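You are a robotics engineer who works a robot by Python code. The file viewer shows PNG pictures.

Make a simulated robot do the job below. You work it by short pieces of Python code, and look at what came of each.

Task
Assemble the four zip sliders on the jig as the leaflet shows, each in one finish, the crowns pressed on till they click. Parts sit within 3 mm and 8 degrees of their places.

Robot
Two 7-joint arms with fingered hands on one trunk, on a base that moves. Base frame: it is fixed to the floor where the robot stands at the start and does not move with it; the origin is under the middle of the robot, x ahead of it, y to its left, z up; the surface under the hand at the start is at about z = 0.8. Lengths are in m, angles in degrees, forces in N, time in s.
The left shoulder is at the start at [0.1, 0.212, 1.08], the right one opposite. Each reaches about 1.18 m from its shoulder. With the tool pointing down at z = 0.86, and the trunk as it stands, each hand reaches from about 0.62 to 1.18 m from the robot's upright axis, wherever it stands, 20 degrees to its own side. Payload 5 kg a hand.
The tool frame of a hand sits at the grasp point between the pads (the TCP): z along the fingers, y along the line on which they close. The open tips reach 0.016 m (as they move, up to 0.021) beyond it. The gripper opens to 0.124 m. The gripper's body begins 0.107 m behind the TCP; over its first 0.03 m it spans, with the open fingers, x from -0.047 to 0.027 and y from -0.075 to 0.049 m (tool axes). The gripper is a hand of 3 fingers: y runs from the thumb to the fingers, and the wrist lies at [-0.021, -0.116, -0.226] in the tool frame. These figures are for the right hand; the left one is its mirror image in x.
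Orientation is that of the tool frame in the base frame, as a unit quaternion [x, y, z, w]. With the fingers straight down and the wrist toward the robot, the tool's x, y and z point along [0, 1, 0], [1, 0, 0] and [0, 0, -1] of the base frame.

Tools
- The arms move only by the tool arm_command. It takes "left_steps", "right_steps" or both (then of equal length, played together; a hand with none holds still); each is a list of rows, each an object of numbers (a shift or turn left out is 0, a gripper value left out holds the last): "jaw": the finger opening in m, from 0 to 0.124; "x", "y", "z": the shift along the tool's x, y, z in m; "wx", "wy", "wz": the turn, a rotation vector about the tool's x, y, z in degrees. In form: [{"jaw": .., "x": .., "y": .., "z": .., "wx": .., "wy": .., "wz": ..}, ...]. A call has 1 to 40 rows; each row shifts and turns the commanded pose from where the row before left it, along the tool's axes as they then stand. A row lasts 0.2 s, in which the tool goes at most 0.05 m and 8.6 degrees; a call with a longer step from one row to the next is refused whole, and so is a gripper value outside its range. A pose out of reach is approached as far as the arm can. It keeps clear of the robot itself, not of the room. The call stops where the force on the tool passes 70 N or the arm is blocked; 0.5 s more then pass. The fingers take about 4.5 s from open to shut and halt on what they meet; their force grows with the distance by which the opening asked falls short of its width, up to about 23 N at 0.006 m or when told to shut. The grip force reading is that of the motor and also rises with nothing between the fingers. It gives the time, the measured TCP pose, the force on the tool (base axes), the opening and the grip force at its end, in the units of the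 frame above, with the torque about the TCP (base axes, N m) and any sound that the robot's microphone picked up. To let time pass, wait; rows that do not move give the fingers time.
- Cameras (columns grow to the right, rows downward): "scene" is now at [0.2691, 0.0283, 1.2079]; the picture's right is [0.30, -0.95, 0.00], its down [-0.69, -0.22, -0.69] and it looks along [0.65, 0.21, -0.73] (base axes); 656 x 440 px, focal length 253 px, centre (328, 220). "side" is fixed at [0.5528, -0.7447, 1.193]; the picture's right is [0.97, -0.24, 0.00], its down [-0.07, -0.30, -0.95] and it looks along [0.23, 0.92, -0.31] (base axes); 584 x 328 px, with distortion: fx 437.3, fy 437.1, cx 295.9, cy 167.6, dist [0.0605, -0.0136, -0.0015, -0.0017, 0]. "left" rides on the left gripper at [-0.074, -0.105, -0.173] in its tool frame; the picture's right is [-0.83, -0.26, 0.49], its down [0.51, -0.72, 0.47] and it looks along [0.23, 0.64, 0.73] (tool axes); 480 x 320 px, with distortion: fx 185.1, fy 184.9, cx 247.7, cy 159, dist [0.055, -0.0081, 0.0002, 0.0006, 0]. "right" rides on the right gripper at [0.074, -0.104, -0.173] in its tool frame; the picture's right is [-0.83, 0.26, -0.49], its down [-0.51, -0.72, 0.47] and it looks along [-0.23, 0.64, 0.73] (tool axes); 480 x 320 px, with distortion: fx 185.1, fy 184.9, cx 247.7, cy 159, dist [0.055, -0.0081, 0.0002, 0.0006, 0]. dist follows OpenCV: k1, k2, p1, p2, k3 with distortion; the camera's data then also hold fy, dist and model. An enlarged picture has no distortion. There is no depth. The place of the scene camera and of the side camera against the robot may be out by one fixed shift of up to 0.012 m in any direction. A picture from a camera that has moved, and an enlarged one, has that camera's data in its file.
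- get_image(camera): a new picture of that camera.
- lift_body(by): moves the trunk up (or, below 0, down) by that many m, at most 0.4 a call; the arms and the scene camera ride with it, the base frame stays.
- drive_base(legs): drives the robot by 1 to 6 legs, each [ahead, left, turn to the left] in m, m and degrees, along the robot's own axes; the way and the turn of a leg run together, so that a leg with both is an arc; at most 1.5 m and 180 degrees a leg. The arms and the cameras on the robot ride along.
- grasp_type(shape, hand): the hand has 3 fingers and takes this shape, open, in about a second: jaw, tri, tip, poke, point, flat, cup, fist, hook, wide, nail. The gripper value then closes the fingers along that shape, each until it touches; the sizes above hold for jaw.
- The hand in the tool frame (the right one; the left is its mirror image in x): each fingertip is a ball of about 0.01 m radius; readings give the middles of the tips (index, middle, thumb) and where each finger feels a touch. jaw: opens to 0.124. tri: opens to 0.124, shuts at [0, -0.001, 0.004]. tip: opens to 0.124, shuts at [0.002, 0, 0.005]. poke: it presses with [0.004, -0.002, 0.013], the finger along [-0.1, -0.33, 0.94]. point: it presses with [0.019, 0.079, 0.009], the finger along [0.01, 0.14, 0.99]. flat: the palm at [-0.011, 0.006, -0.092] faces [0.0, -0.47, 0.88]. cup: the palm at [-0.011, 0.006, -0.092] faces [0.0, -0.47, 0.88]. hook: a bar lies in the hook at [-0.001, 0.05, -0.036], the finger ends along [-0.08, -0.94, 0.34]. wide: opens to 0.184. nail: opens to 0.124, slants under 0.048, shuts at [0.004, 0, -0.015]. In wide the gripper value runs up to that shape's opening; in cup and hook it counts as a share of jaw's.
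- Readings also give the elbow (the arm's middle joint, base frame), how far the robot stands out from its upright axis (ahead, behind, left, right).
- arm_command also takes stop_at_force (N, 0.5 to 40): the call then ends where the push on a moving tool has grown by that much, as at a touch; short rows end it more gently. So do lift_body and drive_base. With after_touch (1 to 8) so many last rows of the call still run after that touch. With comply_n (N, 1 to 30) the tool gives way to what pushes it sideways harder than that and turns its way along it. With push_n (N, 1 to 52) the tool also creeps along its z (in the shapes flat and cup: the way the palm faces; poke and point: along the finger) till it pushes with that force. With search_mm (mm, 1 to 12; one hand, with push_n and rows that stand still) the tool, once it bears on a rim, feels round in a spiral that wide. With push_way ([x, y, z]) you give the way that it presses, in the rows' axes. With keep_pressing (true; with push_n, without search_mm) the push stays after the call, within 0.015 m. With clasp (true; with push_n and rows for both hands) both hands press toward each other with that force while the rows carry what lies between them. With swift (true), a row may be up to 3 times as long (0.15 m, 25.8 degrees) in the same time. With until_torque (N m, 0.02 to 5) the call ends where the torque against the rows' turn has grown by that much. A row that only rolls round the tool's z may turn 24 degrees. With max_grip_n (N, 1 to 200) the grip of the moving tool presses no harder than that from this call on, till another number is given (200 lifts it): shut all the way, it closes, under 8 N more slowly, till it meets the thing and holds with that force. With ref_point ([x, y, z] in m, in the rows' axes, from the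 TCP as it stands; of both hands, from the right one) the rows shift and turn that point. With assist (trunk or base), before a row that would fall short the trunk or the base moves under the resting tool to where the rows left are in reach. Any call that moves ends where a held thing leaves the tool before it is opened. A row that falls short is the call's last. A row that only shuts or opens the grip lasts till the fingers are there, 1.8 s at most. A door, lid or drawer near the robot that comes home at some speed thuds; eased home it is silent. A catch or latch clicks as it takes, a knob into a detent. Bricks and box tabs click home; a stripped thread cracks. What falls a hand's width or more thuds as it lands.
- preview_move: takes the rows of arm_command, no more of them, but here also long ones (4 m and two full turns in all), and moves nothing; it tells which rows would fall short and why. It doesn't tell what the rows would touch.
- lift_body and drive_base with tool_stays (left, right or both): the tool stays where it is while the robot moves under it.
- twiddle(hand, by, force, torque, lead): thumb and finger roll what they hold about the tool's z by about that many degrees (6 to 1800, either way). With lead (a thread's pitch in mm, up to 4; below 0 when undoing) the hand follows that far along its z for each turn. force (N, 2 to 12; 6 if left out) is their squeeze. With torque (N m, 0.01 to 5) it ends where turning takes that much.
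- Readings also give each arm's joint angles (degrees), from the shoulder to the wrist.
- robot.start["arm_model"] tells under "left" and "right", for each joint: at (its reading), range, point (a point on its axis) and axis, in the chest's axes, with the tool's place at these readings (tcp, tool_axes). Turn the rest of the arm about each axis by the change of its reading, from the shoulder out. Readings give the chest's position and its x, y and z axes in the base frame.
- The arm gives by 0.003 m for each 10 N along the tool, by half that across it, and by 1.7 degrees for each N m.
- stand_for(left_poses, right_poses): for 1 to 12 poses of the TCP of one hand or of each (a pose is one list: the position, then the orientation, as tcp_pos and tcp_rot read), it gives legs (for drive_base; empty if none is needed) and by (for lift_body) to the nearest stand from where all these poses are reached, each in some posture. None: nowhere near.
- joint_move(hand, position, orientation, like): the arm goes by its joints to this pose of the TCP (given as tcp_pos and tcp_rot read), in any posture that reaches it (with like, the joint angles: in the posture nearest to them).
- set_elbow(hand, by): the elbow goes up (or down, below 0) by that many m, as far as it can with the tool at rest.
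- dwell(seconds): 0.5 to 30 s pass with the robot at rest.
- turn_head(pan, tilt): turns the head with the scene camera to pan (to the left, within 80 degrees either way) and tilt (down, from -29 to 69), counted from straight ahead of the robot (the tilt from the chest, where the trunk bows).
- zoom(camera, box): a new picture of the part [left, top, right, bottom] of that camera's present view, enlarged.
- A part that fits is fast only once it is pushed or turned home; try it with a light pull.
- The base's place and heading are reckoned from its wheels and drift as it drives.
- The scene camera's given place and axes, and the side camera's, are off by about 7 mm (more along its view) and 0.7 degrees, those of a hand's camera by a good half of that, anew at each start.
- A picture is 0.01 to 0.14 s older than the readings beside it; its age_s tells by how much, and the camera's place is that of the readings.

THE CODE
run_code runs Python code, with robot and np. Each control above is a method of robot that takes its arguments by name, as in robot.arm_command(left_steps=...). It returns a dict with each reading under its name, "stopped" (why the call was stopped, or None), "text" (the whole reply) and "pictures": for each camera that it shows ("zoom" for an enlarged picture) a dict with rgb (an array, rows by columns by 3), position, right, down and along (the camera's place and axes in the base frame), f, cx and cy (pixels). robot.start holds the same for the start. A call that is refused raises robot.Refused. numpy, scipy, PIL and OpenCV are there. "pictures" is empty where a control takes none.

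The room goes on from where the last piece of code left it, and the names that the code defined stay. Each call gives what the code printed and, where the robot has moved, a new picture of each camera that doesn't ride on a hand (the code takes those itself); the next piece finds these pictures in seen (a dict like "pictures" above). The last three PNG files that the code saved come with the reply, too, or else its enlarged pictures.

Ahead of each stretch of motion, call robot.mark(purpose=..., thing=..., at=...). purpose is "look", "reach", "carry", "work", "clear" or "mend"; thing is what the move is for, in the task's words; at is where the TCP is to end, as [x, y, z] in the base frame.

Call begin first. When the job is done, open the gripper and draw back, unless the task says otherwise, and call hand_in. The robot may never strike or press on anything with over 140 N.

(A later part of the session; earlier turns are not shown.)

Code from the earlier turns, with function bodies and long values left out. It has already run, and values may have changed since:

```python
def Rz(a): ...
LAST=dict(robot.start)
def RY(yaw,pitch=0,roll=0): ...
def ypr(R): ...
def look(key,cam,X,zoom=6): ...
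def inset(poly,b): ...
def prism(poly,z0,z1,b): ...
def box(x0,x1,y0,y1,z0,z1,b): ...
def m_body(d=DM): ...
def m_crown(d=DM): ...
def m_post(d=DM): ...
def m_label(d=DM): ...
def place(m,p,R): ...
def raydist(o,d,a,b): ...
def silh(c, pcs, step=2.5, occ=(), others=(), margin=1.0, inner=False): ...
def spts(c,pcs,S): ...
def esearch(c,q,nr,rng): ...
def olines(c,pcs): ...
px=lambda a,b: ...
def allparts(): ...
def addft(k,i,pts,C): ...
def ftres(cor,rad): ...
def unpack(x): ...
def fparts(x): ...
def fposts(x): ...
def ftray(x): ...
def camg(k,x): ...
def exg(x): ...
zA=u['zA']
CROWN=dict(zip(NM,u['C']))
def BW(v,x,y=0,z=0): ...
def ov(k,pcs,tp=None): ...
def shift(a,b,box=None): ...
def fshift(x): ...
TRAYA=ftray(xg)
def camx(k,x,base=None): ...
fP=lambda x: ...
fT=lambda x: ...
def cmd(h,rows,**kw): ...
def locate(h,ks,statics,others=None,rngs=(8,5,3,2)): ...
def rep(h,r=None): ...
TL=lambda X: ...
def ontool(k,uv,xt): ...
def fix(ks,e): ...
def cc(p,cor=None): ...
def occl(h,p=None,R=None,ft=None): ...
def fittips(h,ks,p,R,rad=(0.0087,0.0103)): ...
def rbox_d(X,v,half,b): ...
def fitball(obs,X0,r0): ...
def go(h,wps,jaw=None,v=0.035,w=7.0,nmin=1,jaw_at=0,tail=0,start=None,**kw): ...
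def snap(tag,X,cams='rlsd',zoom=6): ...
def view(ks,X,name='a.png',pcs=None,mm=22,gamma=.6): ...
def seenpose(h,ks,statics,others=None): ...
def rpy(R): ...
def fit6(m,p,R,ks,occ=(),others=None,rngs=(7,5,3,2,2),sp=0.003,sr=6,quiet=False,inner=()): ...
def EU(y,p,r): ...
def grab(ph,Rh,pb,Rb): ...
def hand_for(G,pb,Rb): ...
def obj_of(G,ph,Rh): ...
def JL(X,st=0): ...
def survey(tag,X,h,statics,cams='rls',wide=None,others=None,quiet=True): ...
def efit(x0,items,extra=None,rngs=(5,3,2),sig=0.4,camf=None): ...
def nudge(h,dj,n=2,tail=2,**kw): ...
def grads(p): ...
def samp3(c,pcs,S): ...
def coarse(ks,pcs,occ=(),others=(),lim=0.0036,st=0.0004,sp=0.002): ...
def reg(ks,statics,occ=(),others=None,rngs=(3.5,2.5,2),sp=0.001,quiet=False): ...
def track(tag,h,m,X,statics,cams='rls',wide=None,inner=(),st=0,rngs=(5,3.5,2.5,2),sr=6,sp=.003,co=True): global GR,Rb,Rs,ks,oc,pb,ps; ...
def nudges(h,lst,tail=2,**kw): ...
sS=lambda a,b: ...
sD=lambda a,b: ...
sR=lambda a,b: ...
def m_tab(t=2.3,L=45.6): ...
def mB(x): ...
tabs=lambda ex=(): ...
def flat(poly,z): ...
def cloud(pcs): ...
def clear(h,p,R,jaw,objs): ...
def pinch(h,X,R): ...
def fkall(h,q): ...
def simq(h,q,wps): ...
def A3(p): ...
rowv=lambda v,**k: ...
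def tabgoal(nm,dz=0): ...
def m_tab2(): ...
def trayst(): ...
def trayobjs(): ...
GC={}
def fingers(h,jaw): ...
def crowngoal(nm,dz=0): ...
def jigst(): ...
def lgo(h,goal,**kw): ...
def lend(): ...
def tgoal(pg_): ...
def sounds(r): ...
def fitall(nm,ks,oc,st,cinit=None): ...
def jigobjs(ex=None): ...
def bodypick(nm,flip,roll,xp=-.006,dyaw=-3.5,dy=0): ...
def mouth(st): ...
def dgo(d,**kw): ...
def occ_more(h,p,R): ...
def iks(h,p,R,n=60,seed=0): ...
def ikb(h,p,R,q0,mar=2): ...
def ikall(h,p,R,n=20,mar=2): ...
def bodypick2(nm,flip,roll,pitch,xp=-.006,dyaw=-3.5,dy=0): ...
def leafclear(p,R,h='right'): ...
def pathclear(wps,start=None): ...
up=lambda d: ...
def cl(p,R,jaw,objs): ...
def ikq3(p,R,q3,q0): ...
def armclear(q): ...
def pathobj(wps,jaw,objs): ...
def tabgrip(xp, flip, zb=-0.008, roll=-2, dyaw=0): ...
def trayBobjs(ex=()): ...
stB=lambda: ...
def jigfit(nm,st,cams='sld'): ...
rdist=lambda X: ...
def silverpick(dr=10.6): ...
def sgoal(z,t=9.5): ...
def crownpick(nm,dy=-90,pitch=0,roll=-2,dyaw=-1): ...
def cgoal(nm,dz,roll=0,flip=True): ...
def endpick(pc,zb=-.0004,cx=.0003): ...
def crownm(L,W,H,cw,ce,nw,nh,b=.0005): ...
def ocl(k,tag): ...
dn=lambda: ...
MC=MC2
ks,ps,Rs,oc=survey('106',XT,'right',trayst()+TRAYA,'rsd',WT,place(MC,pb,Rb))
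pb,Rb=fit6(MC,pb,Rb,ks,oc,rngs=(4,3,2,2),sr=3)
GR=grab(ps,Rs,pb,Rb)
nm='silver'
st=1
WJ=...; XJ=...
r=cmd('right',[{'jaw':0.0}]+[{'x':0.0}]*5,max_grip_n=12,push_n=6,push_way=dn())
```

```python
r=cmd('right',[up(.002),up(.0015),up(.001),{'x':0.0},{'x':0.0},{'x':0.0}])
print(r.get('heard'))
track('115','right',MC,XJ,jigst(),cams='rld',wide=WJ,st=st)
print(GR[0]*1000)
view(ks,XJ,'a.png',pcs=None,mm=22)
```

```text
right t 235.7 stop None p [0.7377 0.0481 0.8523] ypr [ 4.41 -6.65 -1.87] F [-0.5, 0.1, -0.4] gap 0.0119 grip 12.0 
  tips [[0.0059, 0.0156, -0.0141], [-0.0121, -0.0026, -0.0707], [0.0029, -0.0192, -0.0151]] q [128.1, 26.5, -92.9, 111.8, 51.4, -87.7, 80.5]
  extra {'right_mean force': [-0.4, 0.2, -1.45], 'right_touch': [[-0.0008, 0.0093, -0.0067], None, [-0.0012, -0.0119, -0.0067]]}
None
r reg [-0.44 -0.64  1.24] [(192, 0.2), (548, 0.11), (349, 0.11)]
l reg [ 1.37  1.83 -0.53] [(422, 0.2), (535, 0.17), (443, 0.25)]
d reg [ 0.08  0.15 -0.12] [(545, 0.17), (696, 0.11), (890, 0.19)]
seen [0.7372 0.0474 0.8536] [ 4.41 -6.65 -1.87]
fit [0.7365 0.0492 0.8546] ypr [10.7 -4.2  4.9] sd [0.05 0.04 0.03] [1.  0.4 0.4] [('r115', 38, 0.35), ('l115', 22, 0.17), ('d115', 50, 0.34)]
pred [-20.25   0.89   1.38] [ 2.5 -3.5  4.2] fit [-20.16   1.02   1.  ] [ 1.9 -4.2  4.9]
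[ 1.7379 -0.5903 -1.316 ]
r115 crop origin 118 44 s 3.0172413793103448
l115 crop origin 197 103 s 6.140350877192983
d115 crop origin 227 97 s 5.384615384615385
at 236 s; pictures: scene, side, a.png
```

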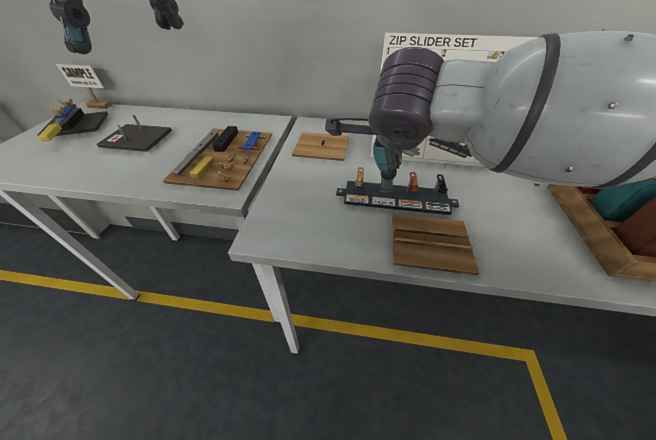

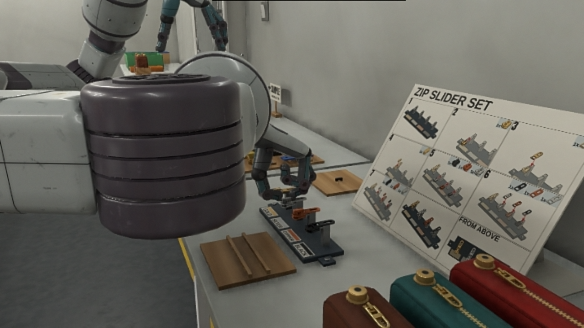

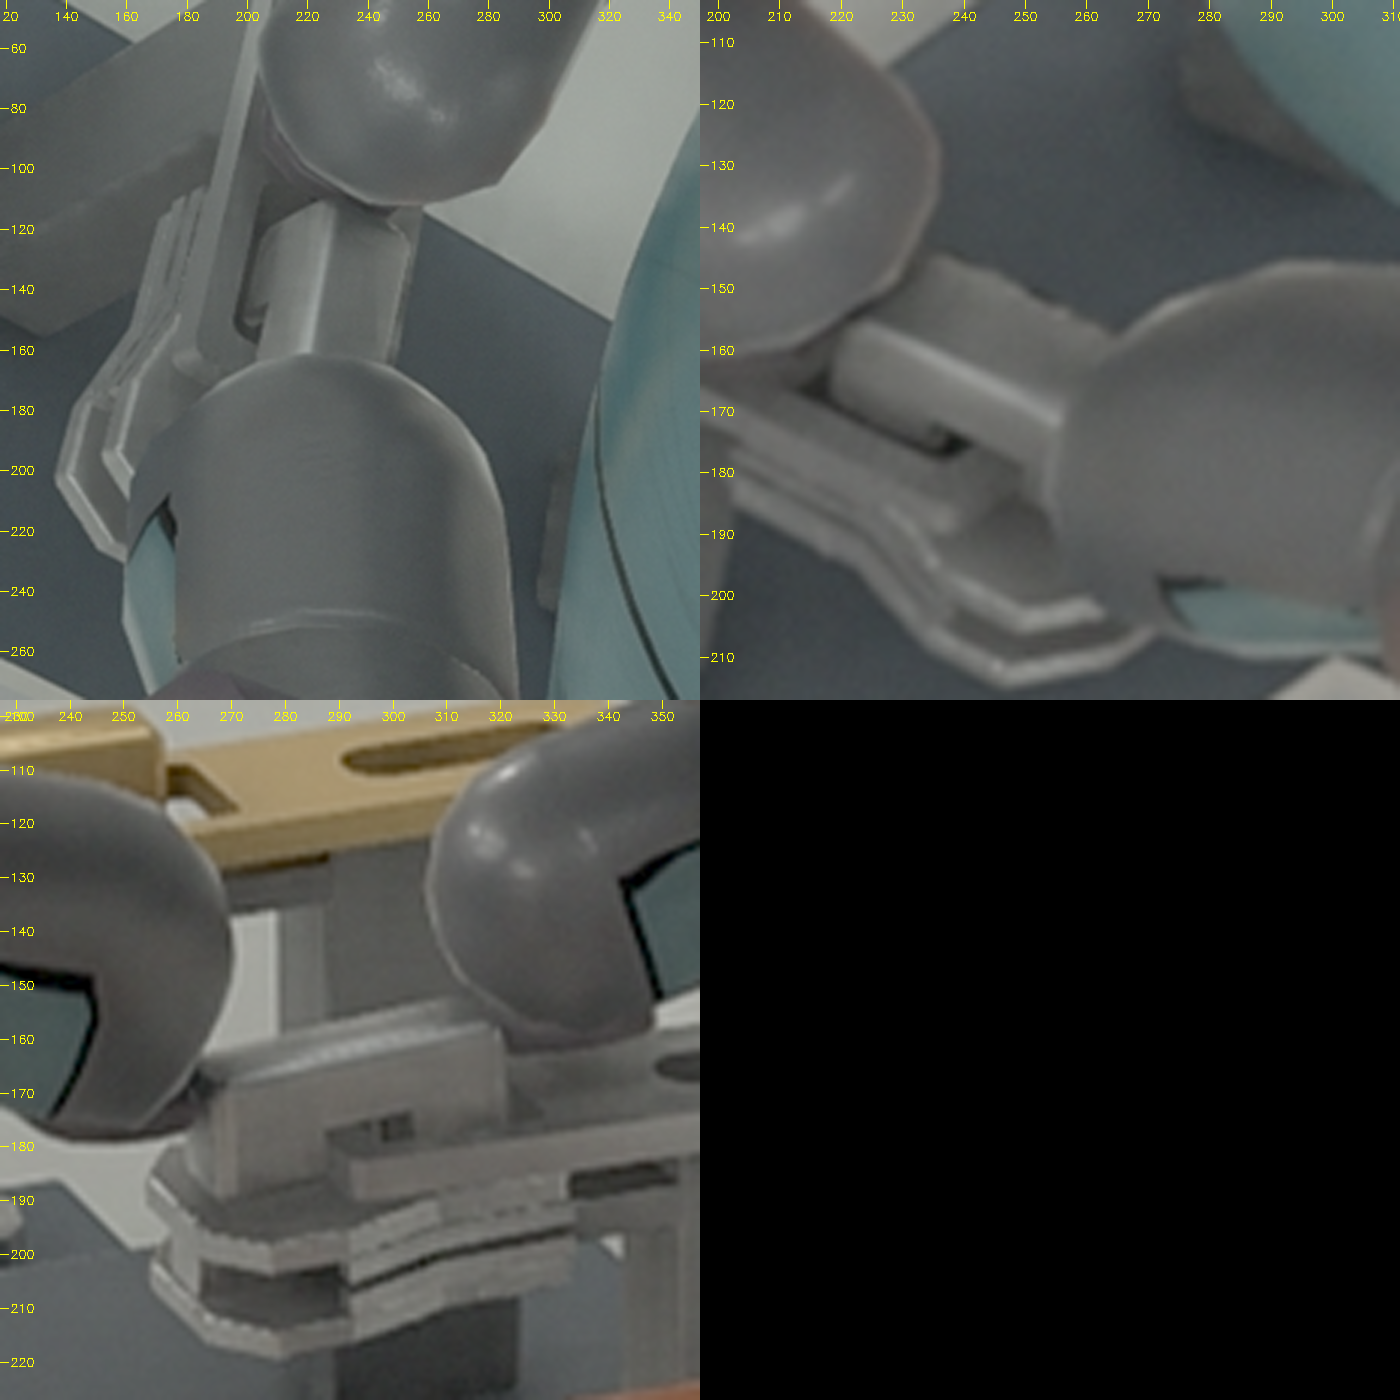

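```python
robot.mark(purpose='clear',thing='silver crown',at=[float(a) for a in ps+[0,0,.02]])
GC[nm]=(pb,Rb)
r=cmd('right',[{'jaw':.021},up(.004),up(.007),up(.009)],max_grip_n=5)
ks,ps,Rs,oc=survey('116',XJ,'right',jigst(),'rld',WJ)
fitall(nm,ks,oc,st)
view(ks,XJ,'a.png',pcs=None,mm=26)
print(CROWN)
```

```text
right t 237.8 stop None p [0.7368 0.047  0.8736] ypr [ 4.29 -6.66 -1.94] F [0.0, -0.1, 0.1] gap 0.0208 grip 0.0 
  tips [[0.0047, 0.0203, -0.0135], [-0.0119, -0.0043, -0.0571], [0.0042, -0.0221, -0.0158]] q [129.1, 26.6, -91.5, 111.9, 52.9, -88.7, 79.6]
r reg [0.49 0.21 0.33] [(301, 0.25), (608, 0.18), (409, 0.19)]
l reg [ 1.43  1.78 -0.61] [(531, 0.21), (627, 0.2), (533, 0.23)]
d reg [ 0.07  0.13 -0.11] [(620, 0.16), (771, 0.11), (892, 0.19)]
seen [0.7373 0.0472 0.8739] [ 4.29 -6.66 -1.94]
silver body [-8.27  0.39 -7.78] [-0.5 -0.2 -0.3] [(76, 0.12), (51, 0.23), (50, 0.15)]
  tab [-22.78   0.57  -0.14] [ 0.6 -0.8 -0.2] [(212, 0.46), (159, 0.45), (119, 0.65)]
  crown [-20.22   0.57   0.7 ] [ 0.1 -0.9 -0.6] over body [-11.93   0.04   0.81] [(57, 0.43), (46, 0.57), (58, 0.27)]
r116 crop origin 109 37 s 2.734375
l116 crop origin 185 91 s 5.147058823529412
d116 crop origin 215 85 s 4.545454545454546
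{'gold': array([ 0.8937,  0.1986, 73.1459]), 'silver': array([ 0.8777,  0.2805, -4.7176]), 'copper': array([  0.9601,   0.3204, 107.7   ]), 'black': array([0.9219, 0.2566, 3.9651])}
at 238 s; pictures: scene, side, a.png
```

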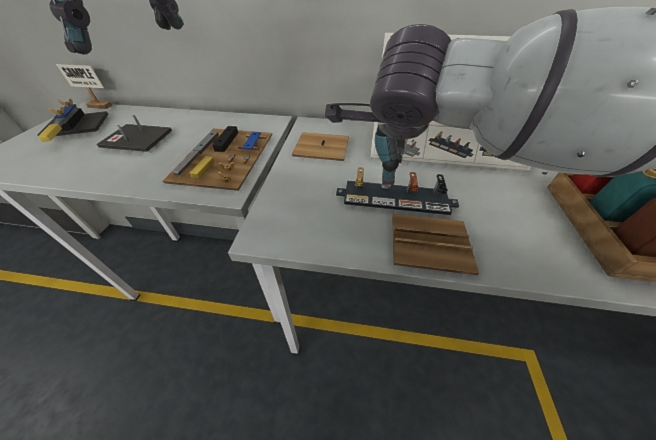

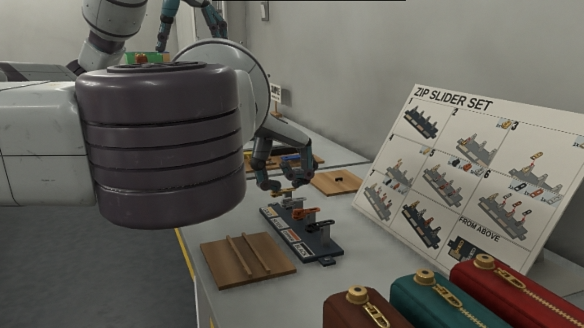

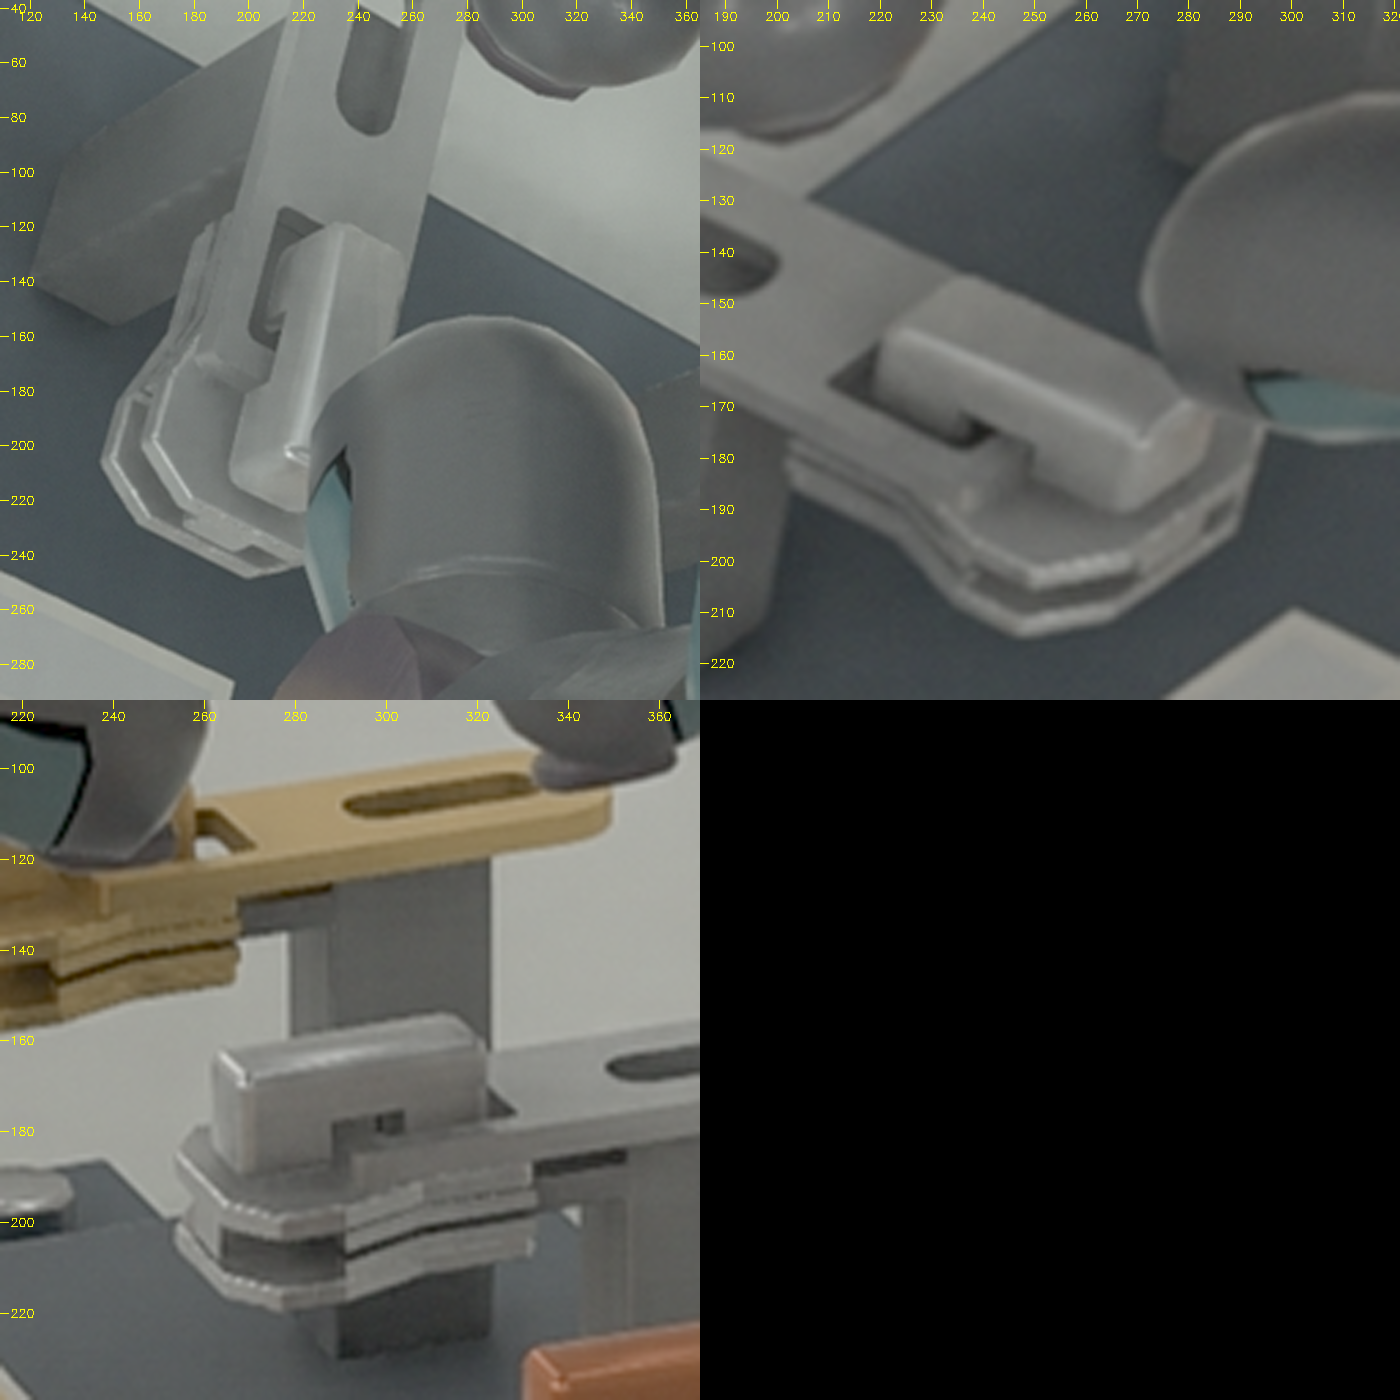

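```python
nm='black'; st=3
c=CROWN[nm]; pc=(np.array([c[0],c[1],zA]),Rz(c[2])); GC[nm]=None
XT=pc[0]+[0,0,.004]; WT=[np.array([.88,.22,.81]),np.array([.86,.32,.81]),np.array([.96,.32,.81])]
kk=[]
for cch,N in (('s','scene'),('d','side'),('l','left')):
    k=cch+'117'; 
    try:
        look(k,N,XT,6); g=[k]
        for j,W in enumerate(WT): look(k+'w%d'%j,N,W,6); g.append(k+'w%d'%j)
        e=reg(g,trayst()+TRAYA,oc,place(MC,*pc),quiet=True,sp=.0003 if cch=='d' else .001); print(cch,e*1000); kk.append(k)
    except Exception as ex: print(cch,ex)
p1,R1=fit6(MC,*pc,kk,oc,rngs=(5,3,2,2),sr=2)
view(kk,XT,'a.png',pcs=place(MC,*pc))
pk,Rk=endpick(pc,-.0016,0); print(pk,ypr(Rk))
wps=[(ps+[.006,.015,.018],Rs),(np.array([.83,.19,.885]),RY(1,-2,0)),(pk+[-.006,-.003,.035],Rk),(pk+[0,0,.014],Rk)]
print(pathobj(wps,.021,jigobjs()),pathclear(wps+[(pk,Rk)],(ps,Rs)))
qs=simq('right',LAST['right_joint angles'],wps); print(min(armclear(q) for q in qs),qs[-1].round(1))
```

```text
s [-1.1036 -1.2804  1.0263]
d [ 0.3216 -0.475  -0.002 ]
l [1.3289 1.7412 0.6766]
fit [0.9218 0.2563 0.8095] ypr [ 4.   0.6 -1.5] sd [0.05 0.05 0.04] [0.8 0.3 0.4] [('s117', 28, 0.3), ('d117', 44, 0.12), ('l117', 31, 0.38)]
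s117 crop origin 281 178 s 7.954545454545454
d117 crop origin 238 112 s 7.0
l117 crop origin 208 121 s 9.210526315789474
[0.9227 0.2566 0.8075] [0.4651 0.     0.    ]
{} 62
0.186 [123.5  -4.  -90.4  58.9  53.7 -72.6  68.3]
at 238 s; pictures: a.png
```

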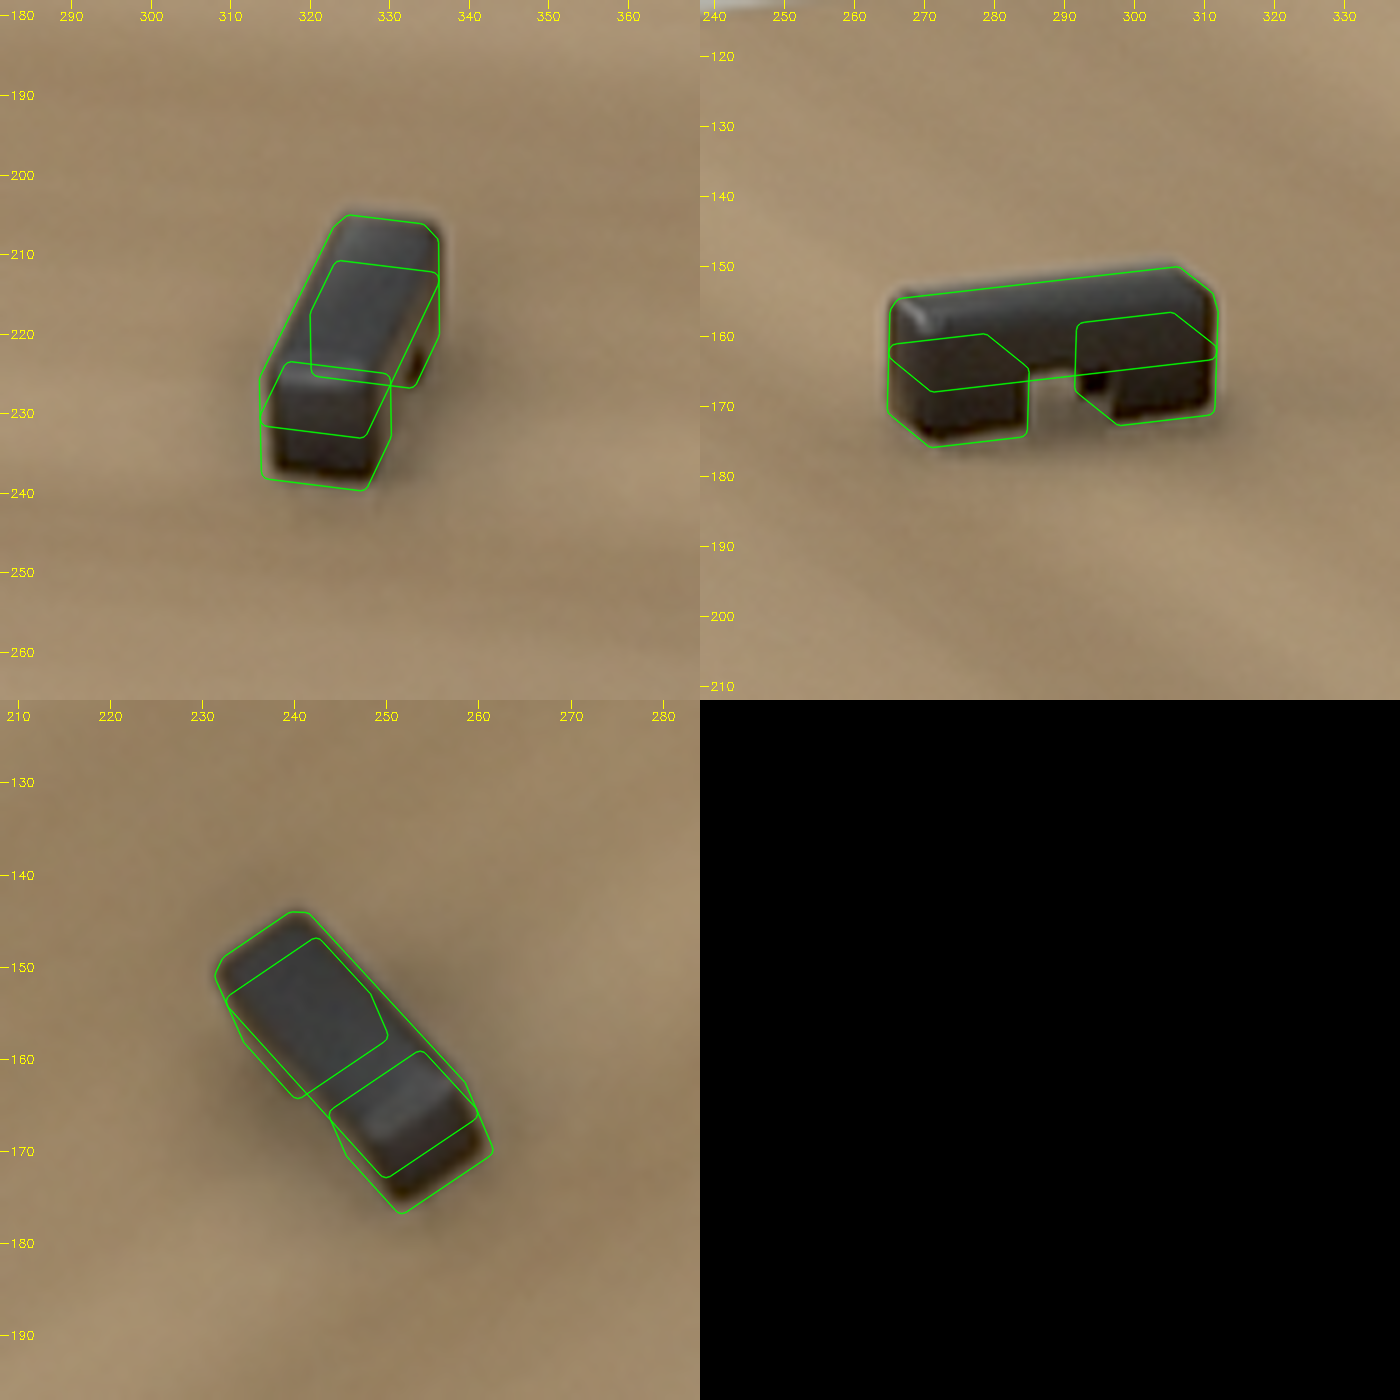

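```python
robot.mark(purpose='reach',thing='black crown',at=[float(a) for a in pk])
r=lgo('right',wps,v=.03,tail=1)
ks,ps,Rs,oc=survey('118',XT,'right',trayst()+TRAYA,'rsd',WT,place(MC,*pc)); lend()
pb,Rb=fit6(MC,pc[0],pc[1],ks,oc,rngs=(4,3,2,2),sr=2)
view(ks,XT,'a.png',pcs=place(MC,*pc),mm=30)
```

```text
right t 240.5 stop None p [0.9221 0.2584 0.8228] ypr [0.52 0.01 0.11] F [-0.4, 0.3, -0.3] gap 0.0208 grip 0.0 
  tips [[0.0047, 0.0203, -0.0135], [-0.0119, -0.0043, -0.0571], [0.0042, -0.0221, -0.0158]] q [123.2, -4.3, -89.7, 58.3, 53.5, -72.8, 67.6]
r reg [ 0.19 -1.39 -1.21] [(174, 0.18), (211, 0.21), (177, 0.11)]
s reg [-0.64 -0.98  0.65] [(318, 0.16), (318, 0.14), (318, 0.14), (318, 0.16)]
d reg [ 0.37 -0.39 -0.05] [(275, 0.07), (274, 0.09), (222, 0.07), (273, 0.1)]
seen [0.9223 0.257  0.8216] [0.52 0.01 0.11]
move err [-0.36  0.45  0.06] [0.02 0.11 0.06] dq [ -5.9 -30.9   1.8 -53.6   0.6  15.9 -12. ]
fit [0.922  0.2565 0.8094] ypr [ 2.6  0.5 -1.6] sd [0.03 0.05 0.04] [0.5 0.3 0.5] [('r118', 37, 0.13), ('s118', 18, 0.4), ('d118', 46, 0.17)]
r118 crop origin 85 10 s 2.348993288590604
s118 crop origin 265 161 s 5.833333333333333
d118 crop origin 219 93 s 5.072463768115942
at 240 s; pictures: scene, side, a.png
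```

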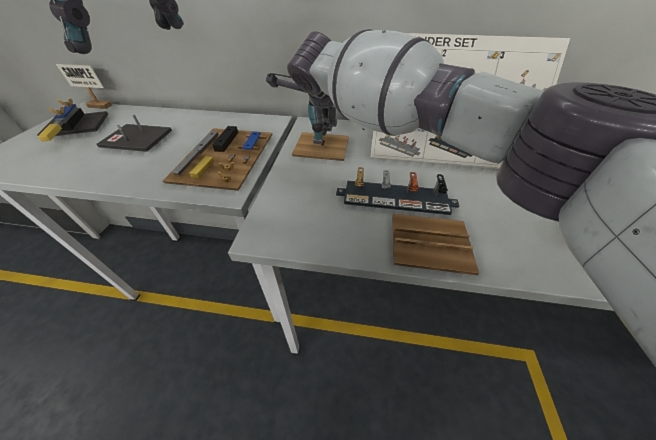

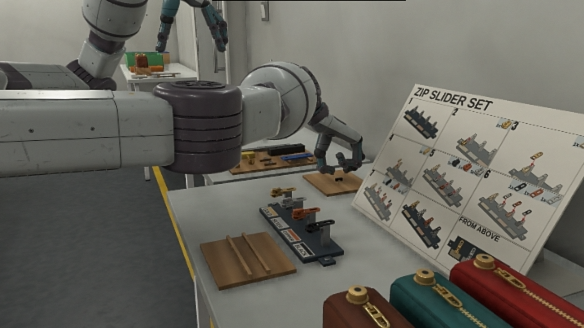

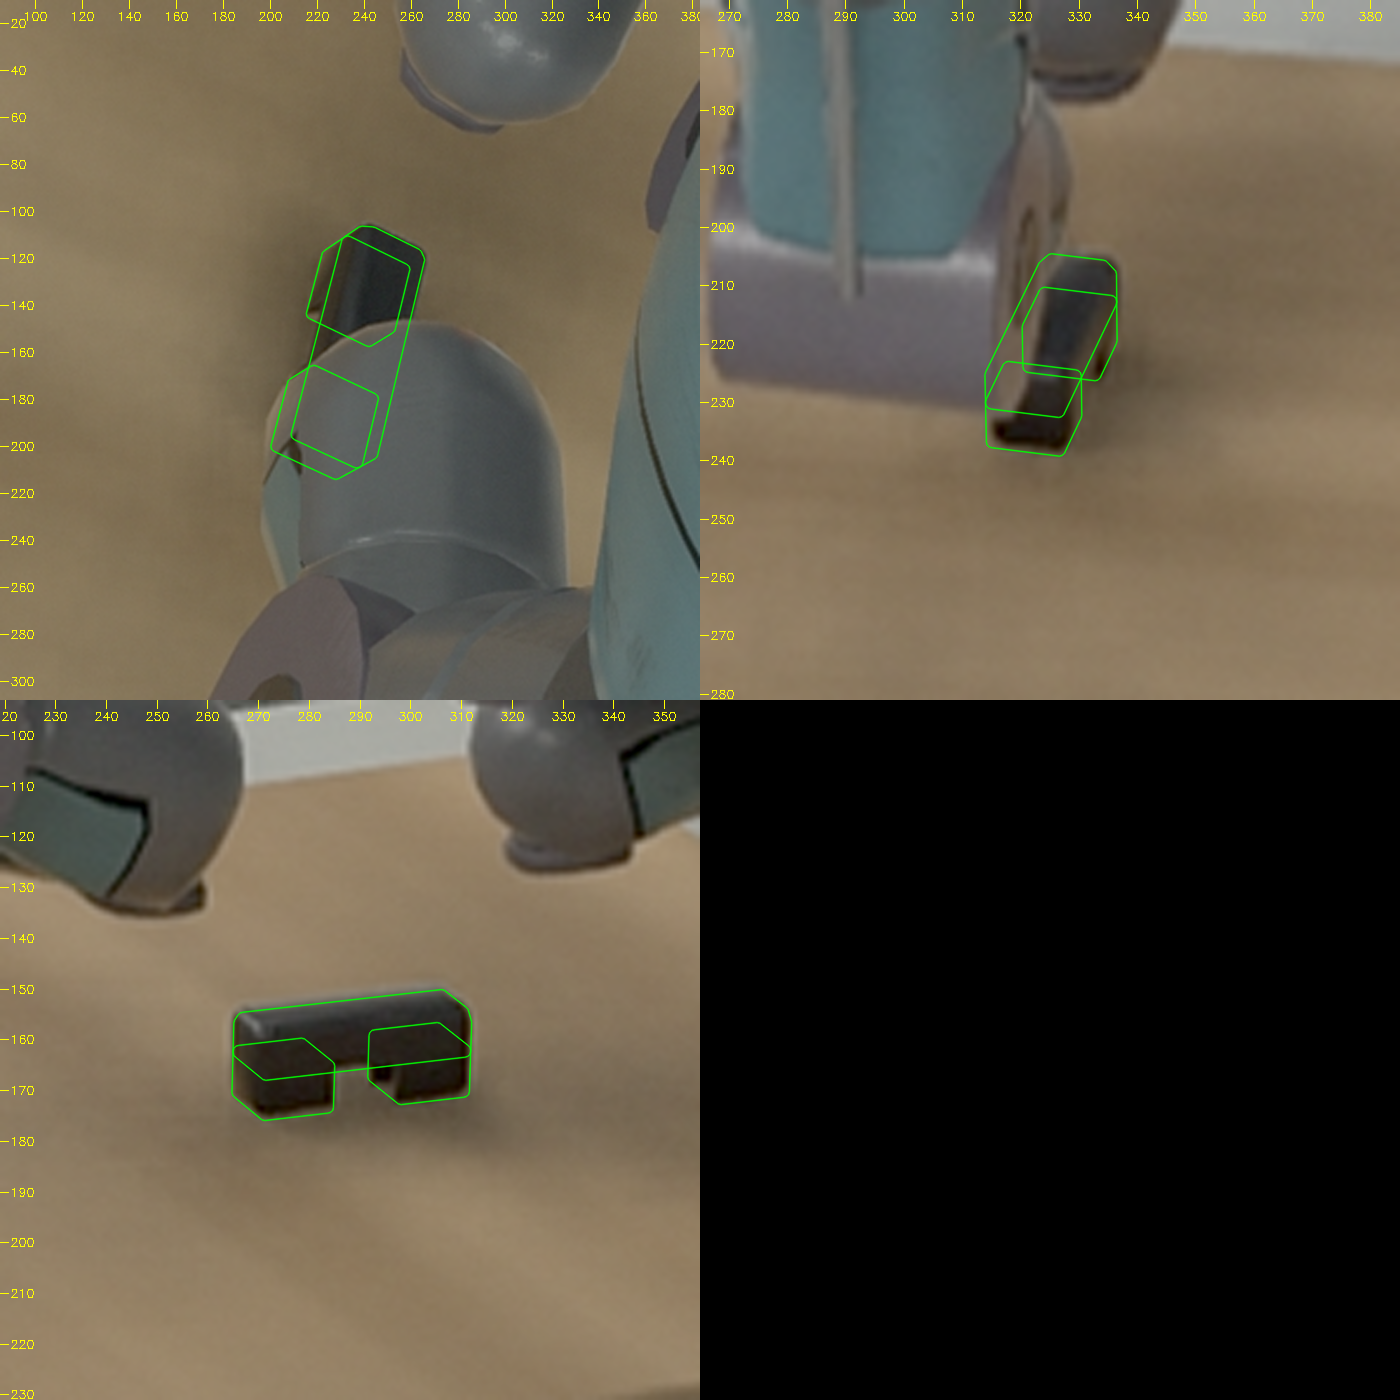

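```python
pc=(np.array([.9219,.2565,zA]),Rz(3.3)); pk,Rk=endpick(pc,-.0016,.0003)
r=lgo('right',[(pk+[0,0,.005],Rk),(pk,Rk)],v=.004,tail=1,stop_at_force=3)
ks,ps,Rs,oc=survey('119',XT,'right',trayst()+TRAYA,'rsd',WT,place(MC,*pc)); lend()
pb,Rb=fit6(MC,pc[0],pc[1],ks,oc,rngs=(4,3,2,2),sr=2)
GR=grab(ps,Rs,pb,Rb); print(GR[0]*1000, rpy(Rb), grab(ps,Rs,*pc)[0]*1000)
view(ks,XT,'a.png',pcs=place(MC,pb,Rb))
```

```text
right t 241.8 stop None p [0.922  0.2565 0.8078] ypr [-0.02  0.06  0.04] F [-0.1, -0.7, -0.3] gap 0.0208 grip 0.1 
  tips [[0.0047, 0.0203, -0.0135], [-0.0119, -0.0043, -0.0571], [0.0042, -0.0221, -0.0158]] q [122.7, -4.4, -91.1, 58.0, 53.4, -71.8, 68.8]
r reg [ 0.69 -0.98 -0.83] [(184, 0.13), (208, 0.14), (176, 0.09)]
s reg [-0.88 -1.14  0.9 ] [(300, 0.14), (300, 0.13), (300, 0.13), (300, 0.14)]
d reg [ 0.41 -0.25 -0.11] [(245, 0.07), (252, 0.1), (196, 0.06), (252, 0.11)]
seen [0.9227 0.2556 0.8069] [-0.02  0.06  0.04]
move err [-0.14 -0.62 -0.59] [0.06 0.03 0.18] dq [-0.5 -0.1 -1.4 -0.3 -0.1  1.   1.2]
fit [0.922  0.2566 0.8093] ypr [ 1.5 -0.  -1.4] sd [0.03 0.03 0.03] [0.5 0.3 0.3] [('r119', 57, 0.29), ('s119', 6, 1.07), ('d119', 46, 0.21)]
[ 1.0665 -0.6588 -2.3744] [ 1.5316 -0.0325 -1.3992] [ 0.9349 -0.7528 -2.1873]
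r119 crop origin 120 43 s 3.0434782608695654
s119 crop origin 281 178 s 7.954545454545454
d119 crop origin 238 112 s 7.0
at 242 s; pictures: scene, side, a.png
```

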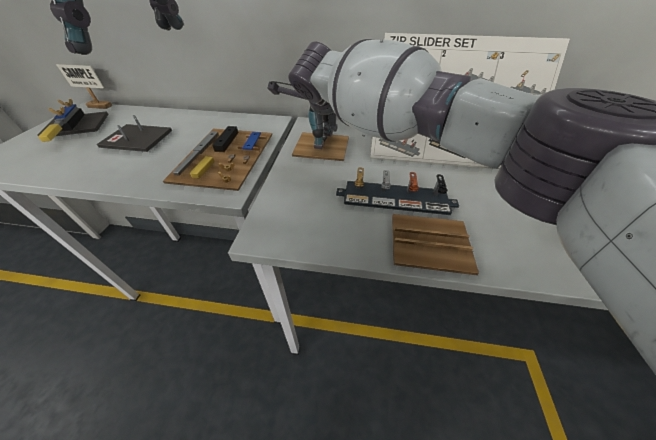

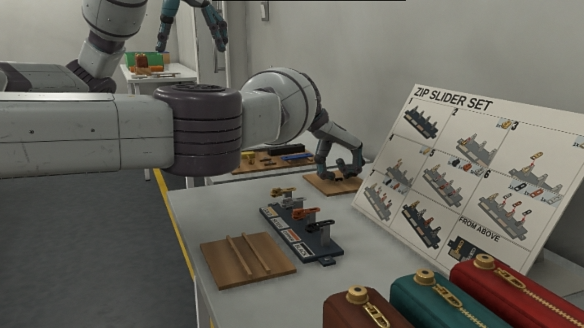

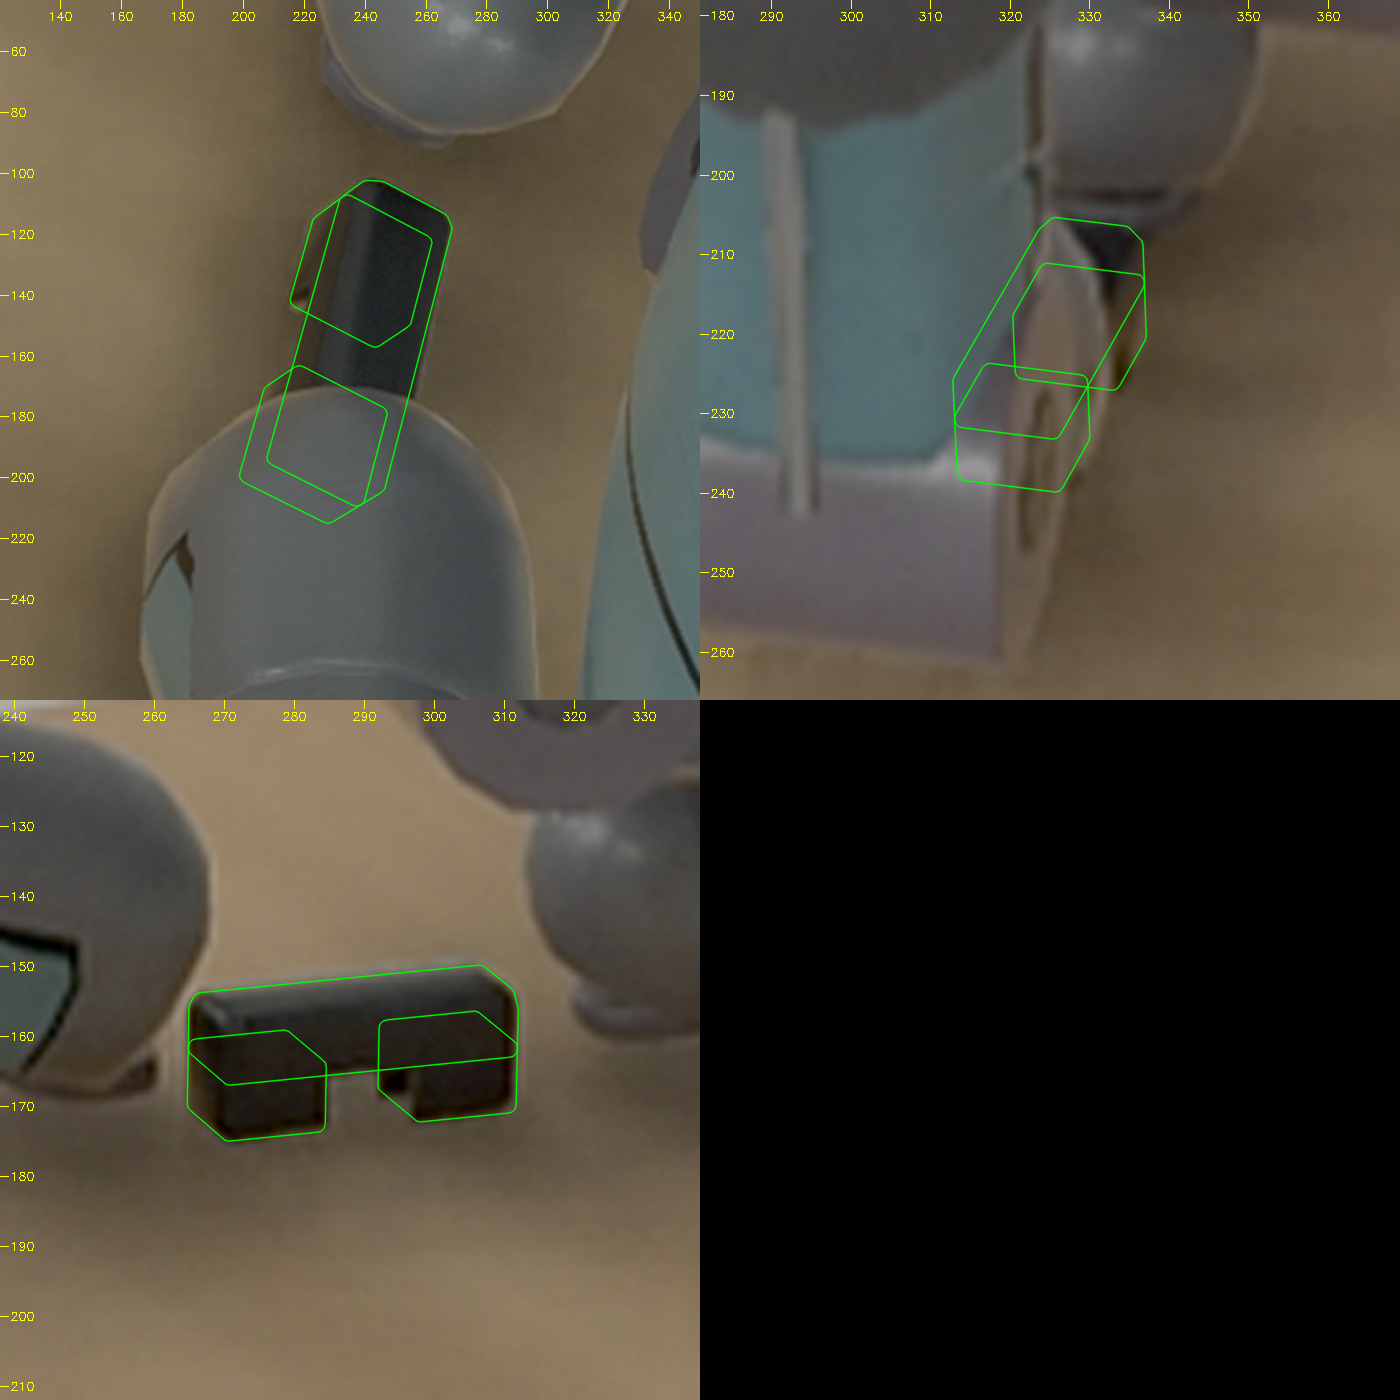

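```python
r=cmd('right',[{'x':.0006,'z':-.0004},{'jaw':0.0},{'x':0.0},{'x':0.0}],max_grip_n=5)
ks,ps,Rs,oc=survey('120',XT,'right',trayst()+TRAYA,'rsd',WT,place(MC,pb,Rb))
pb,Rb=fit6(MC,pb,Rb,[ks[0],ks[2]],oc,rngs=(4,3,2,2),sr=3)
GR=grab(ps,Rs,pb,Rb); print(GR[0]*1000, rpy(Rb))
view(ks,XT,'a.png',pcs=place(MC,pb,Rb))
```

```text
right t 243.5 stop None p [0.9213 0.2566 0.8072] ypr [-0.16  0.09  0.07] F [-0.6, 0.3, 1.2] gap 0.0124 grip 4.9 
  tips [[0.0065, 0.0162, -0.0137], [-0.0119, -0.0051, -0.0675], [0.0024, -0.0187, -0.0158]] q [122.7, -4.5, -91.0, 58.0, 53.4, -71.8, 68.8]
  extra {'right_mean force': [0.17, 0.25, 0.47], 'right_touch': [[0.0005, 0.0089, -0.0069], None, [-0.0001, -0.0108, -0.0078]]}
r reg [ 1.1  -0.13  0.07] [(181, 0.4), (209, 0.28), (172, 0.31)]
s reg [-1.16 -1.24  1.  ] [(312, 0.17), (312, 0.15), (312, 0.15), (312, 0.15)]
d reg [ 0.39 -0.31 -0.08] [(263, 0.07), (262, 0.09), (209, 0.06), (264, 0.11)]
seen [0.9224 0.2565 0.8072] [-0.16  0.09  0.07]
fit [0.9218 0.2565 0.8095] ypr [ 4.   0.3 -6.2] sd [0.05 0.04 0.04] [0.5 0.4 0.4] [('r120', 39, 0.16), ('d120', 38, 0.21)]
[ 0.0704 -0.53   -2.2734] [ 3.9673  0.3279 -6.2006]
r120 crop origin 123 50 s 3.0434782608695654
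s120 crop origin 281 178 s 7.954545454545454
d120 crop origin 238 112 s 7.0
at 244 s; pictures: scene, side, a.png
```

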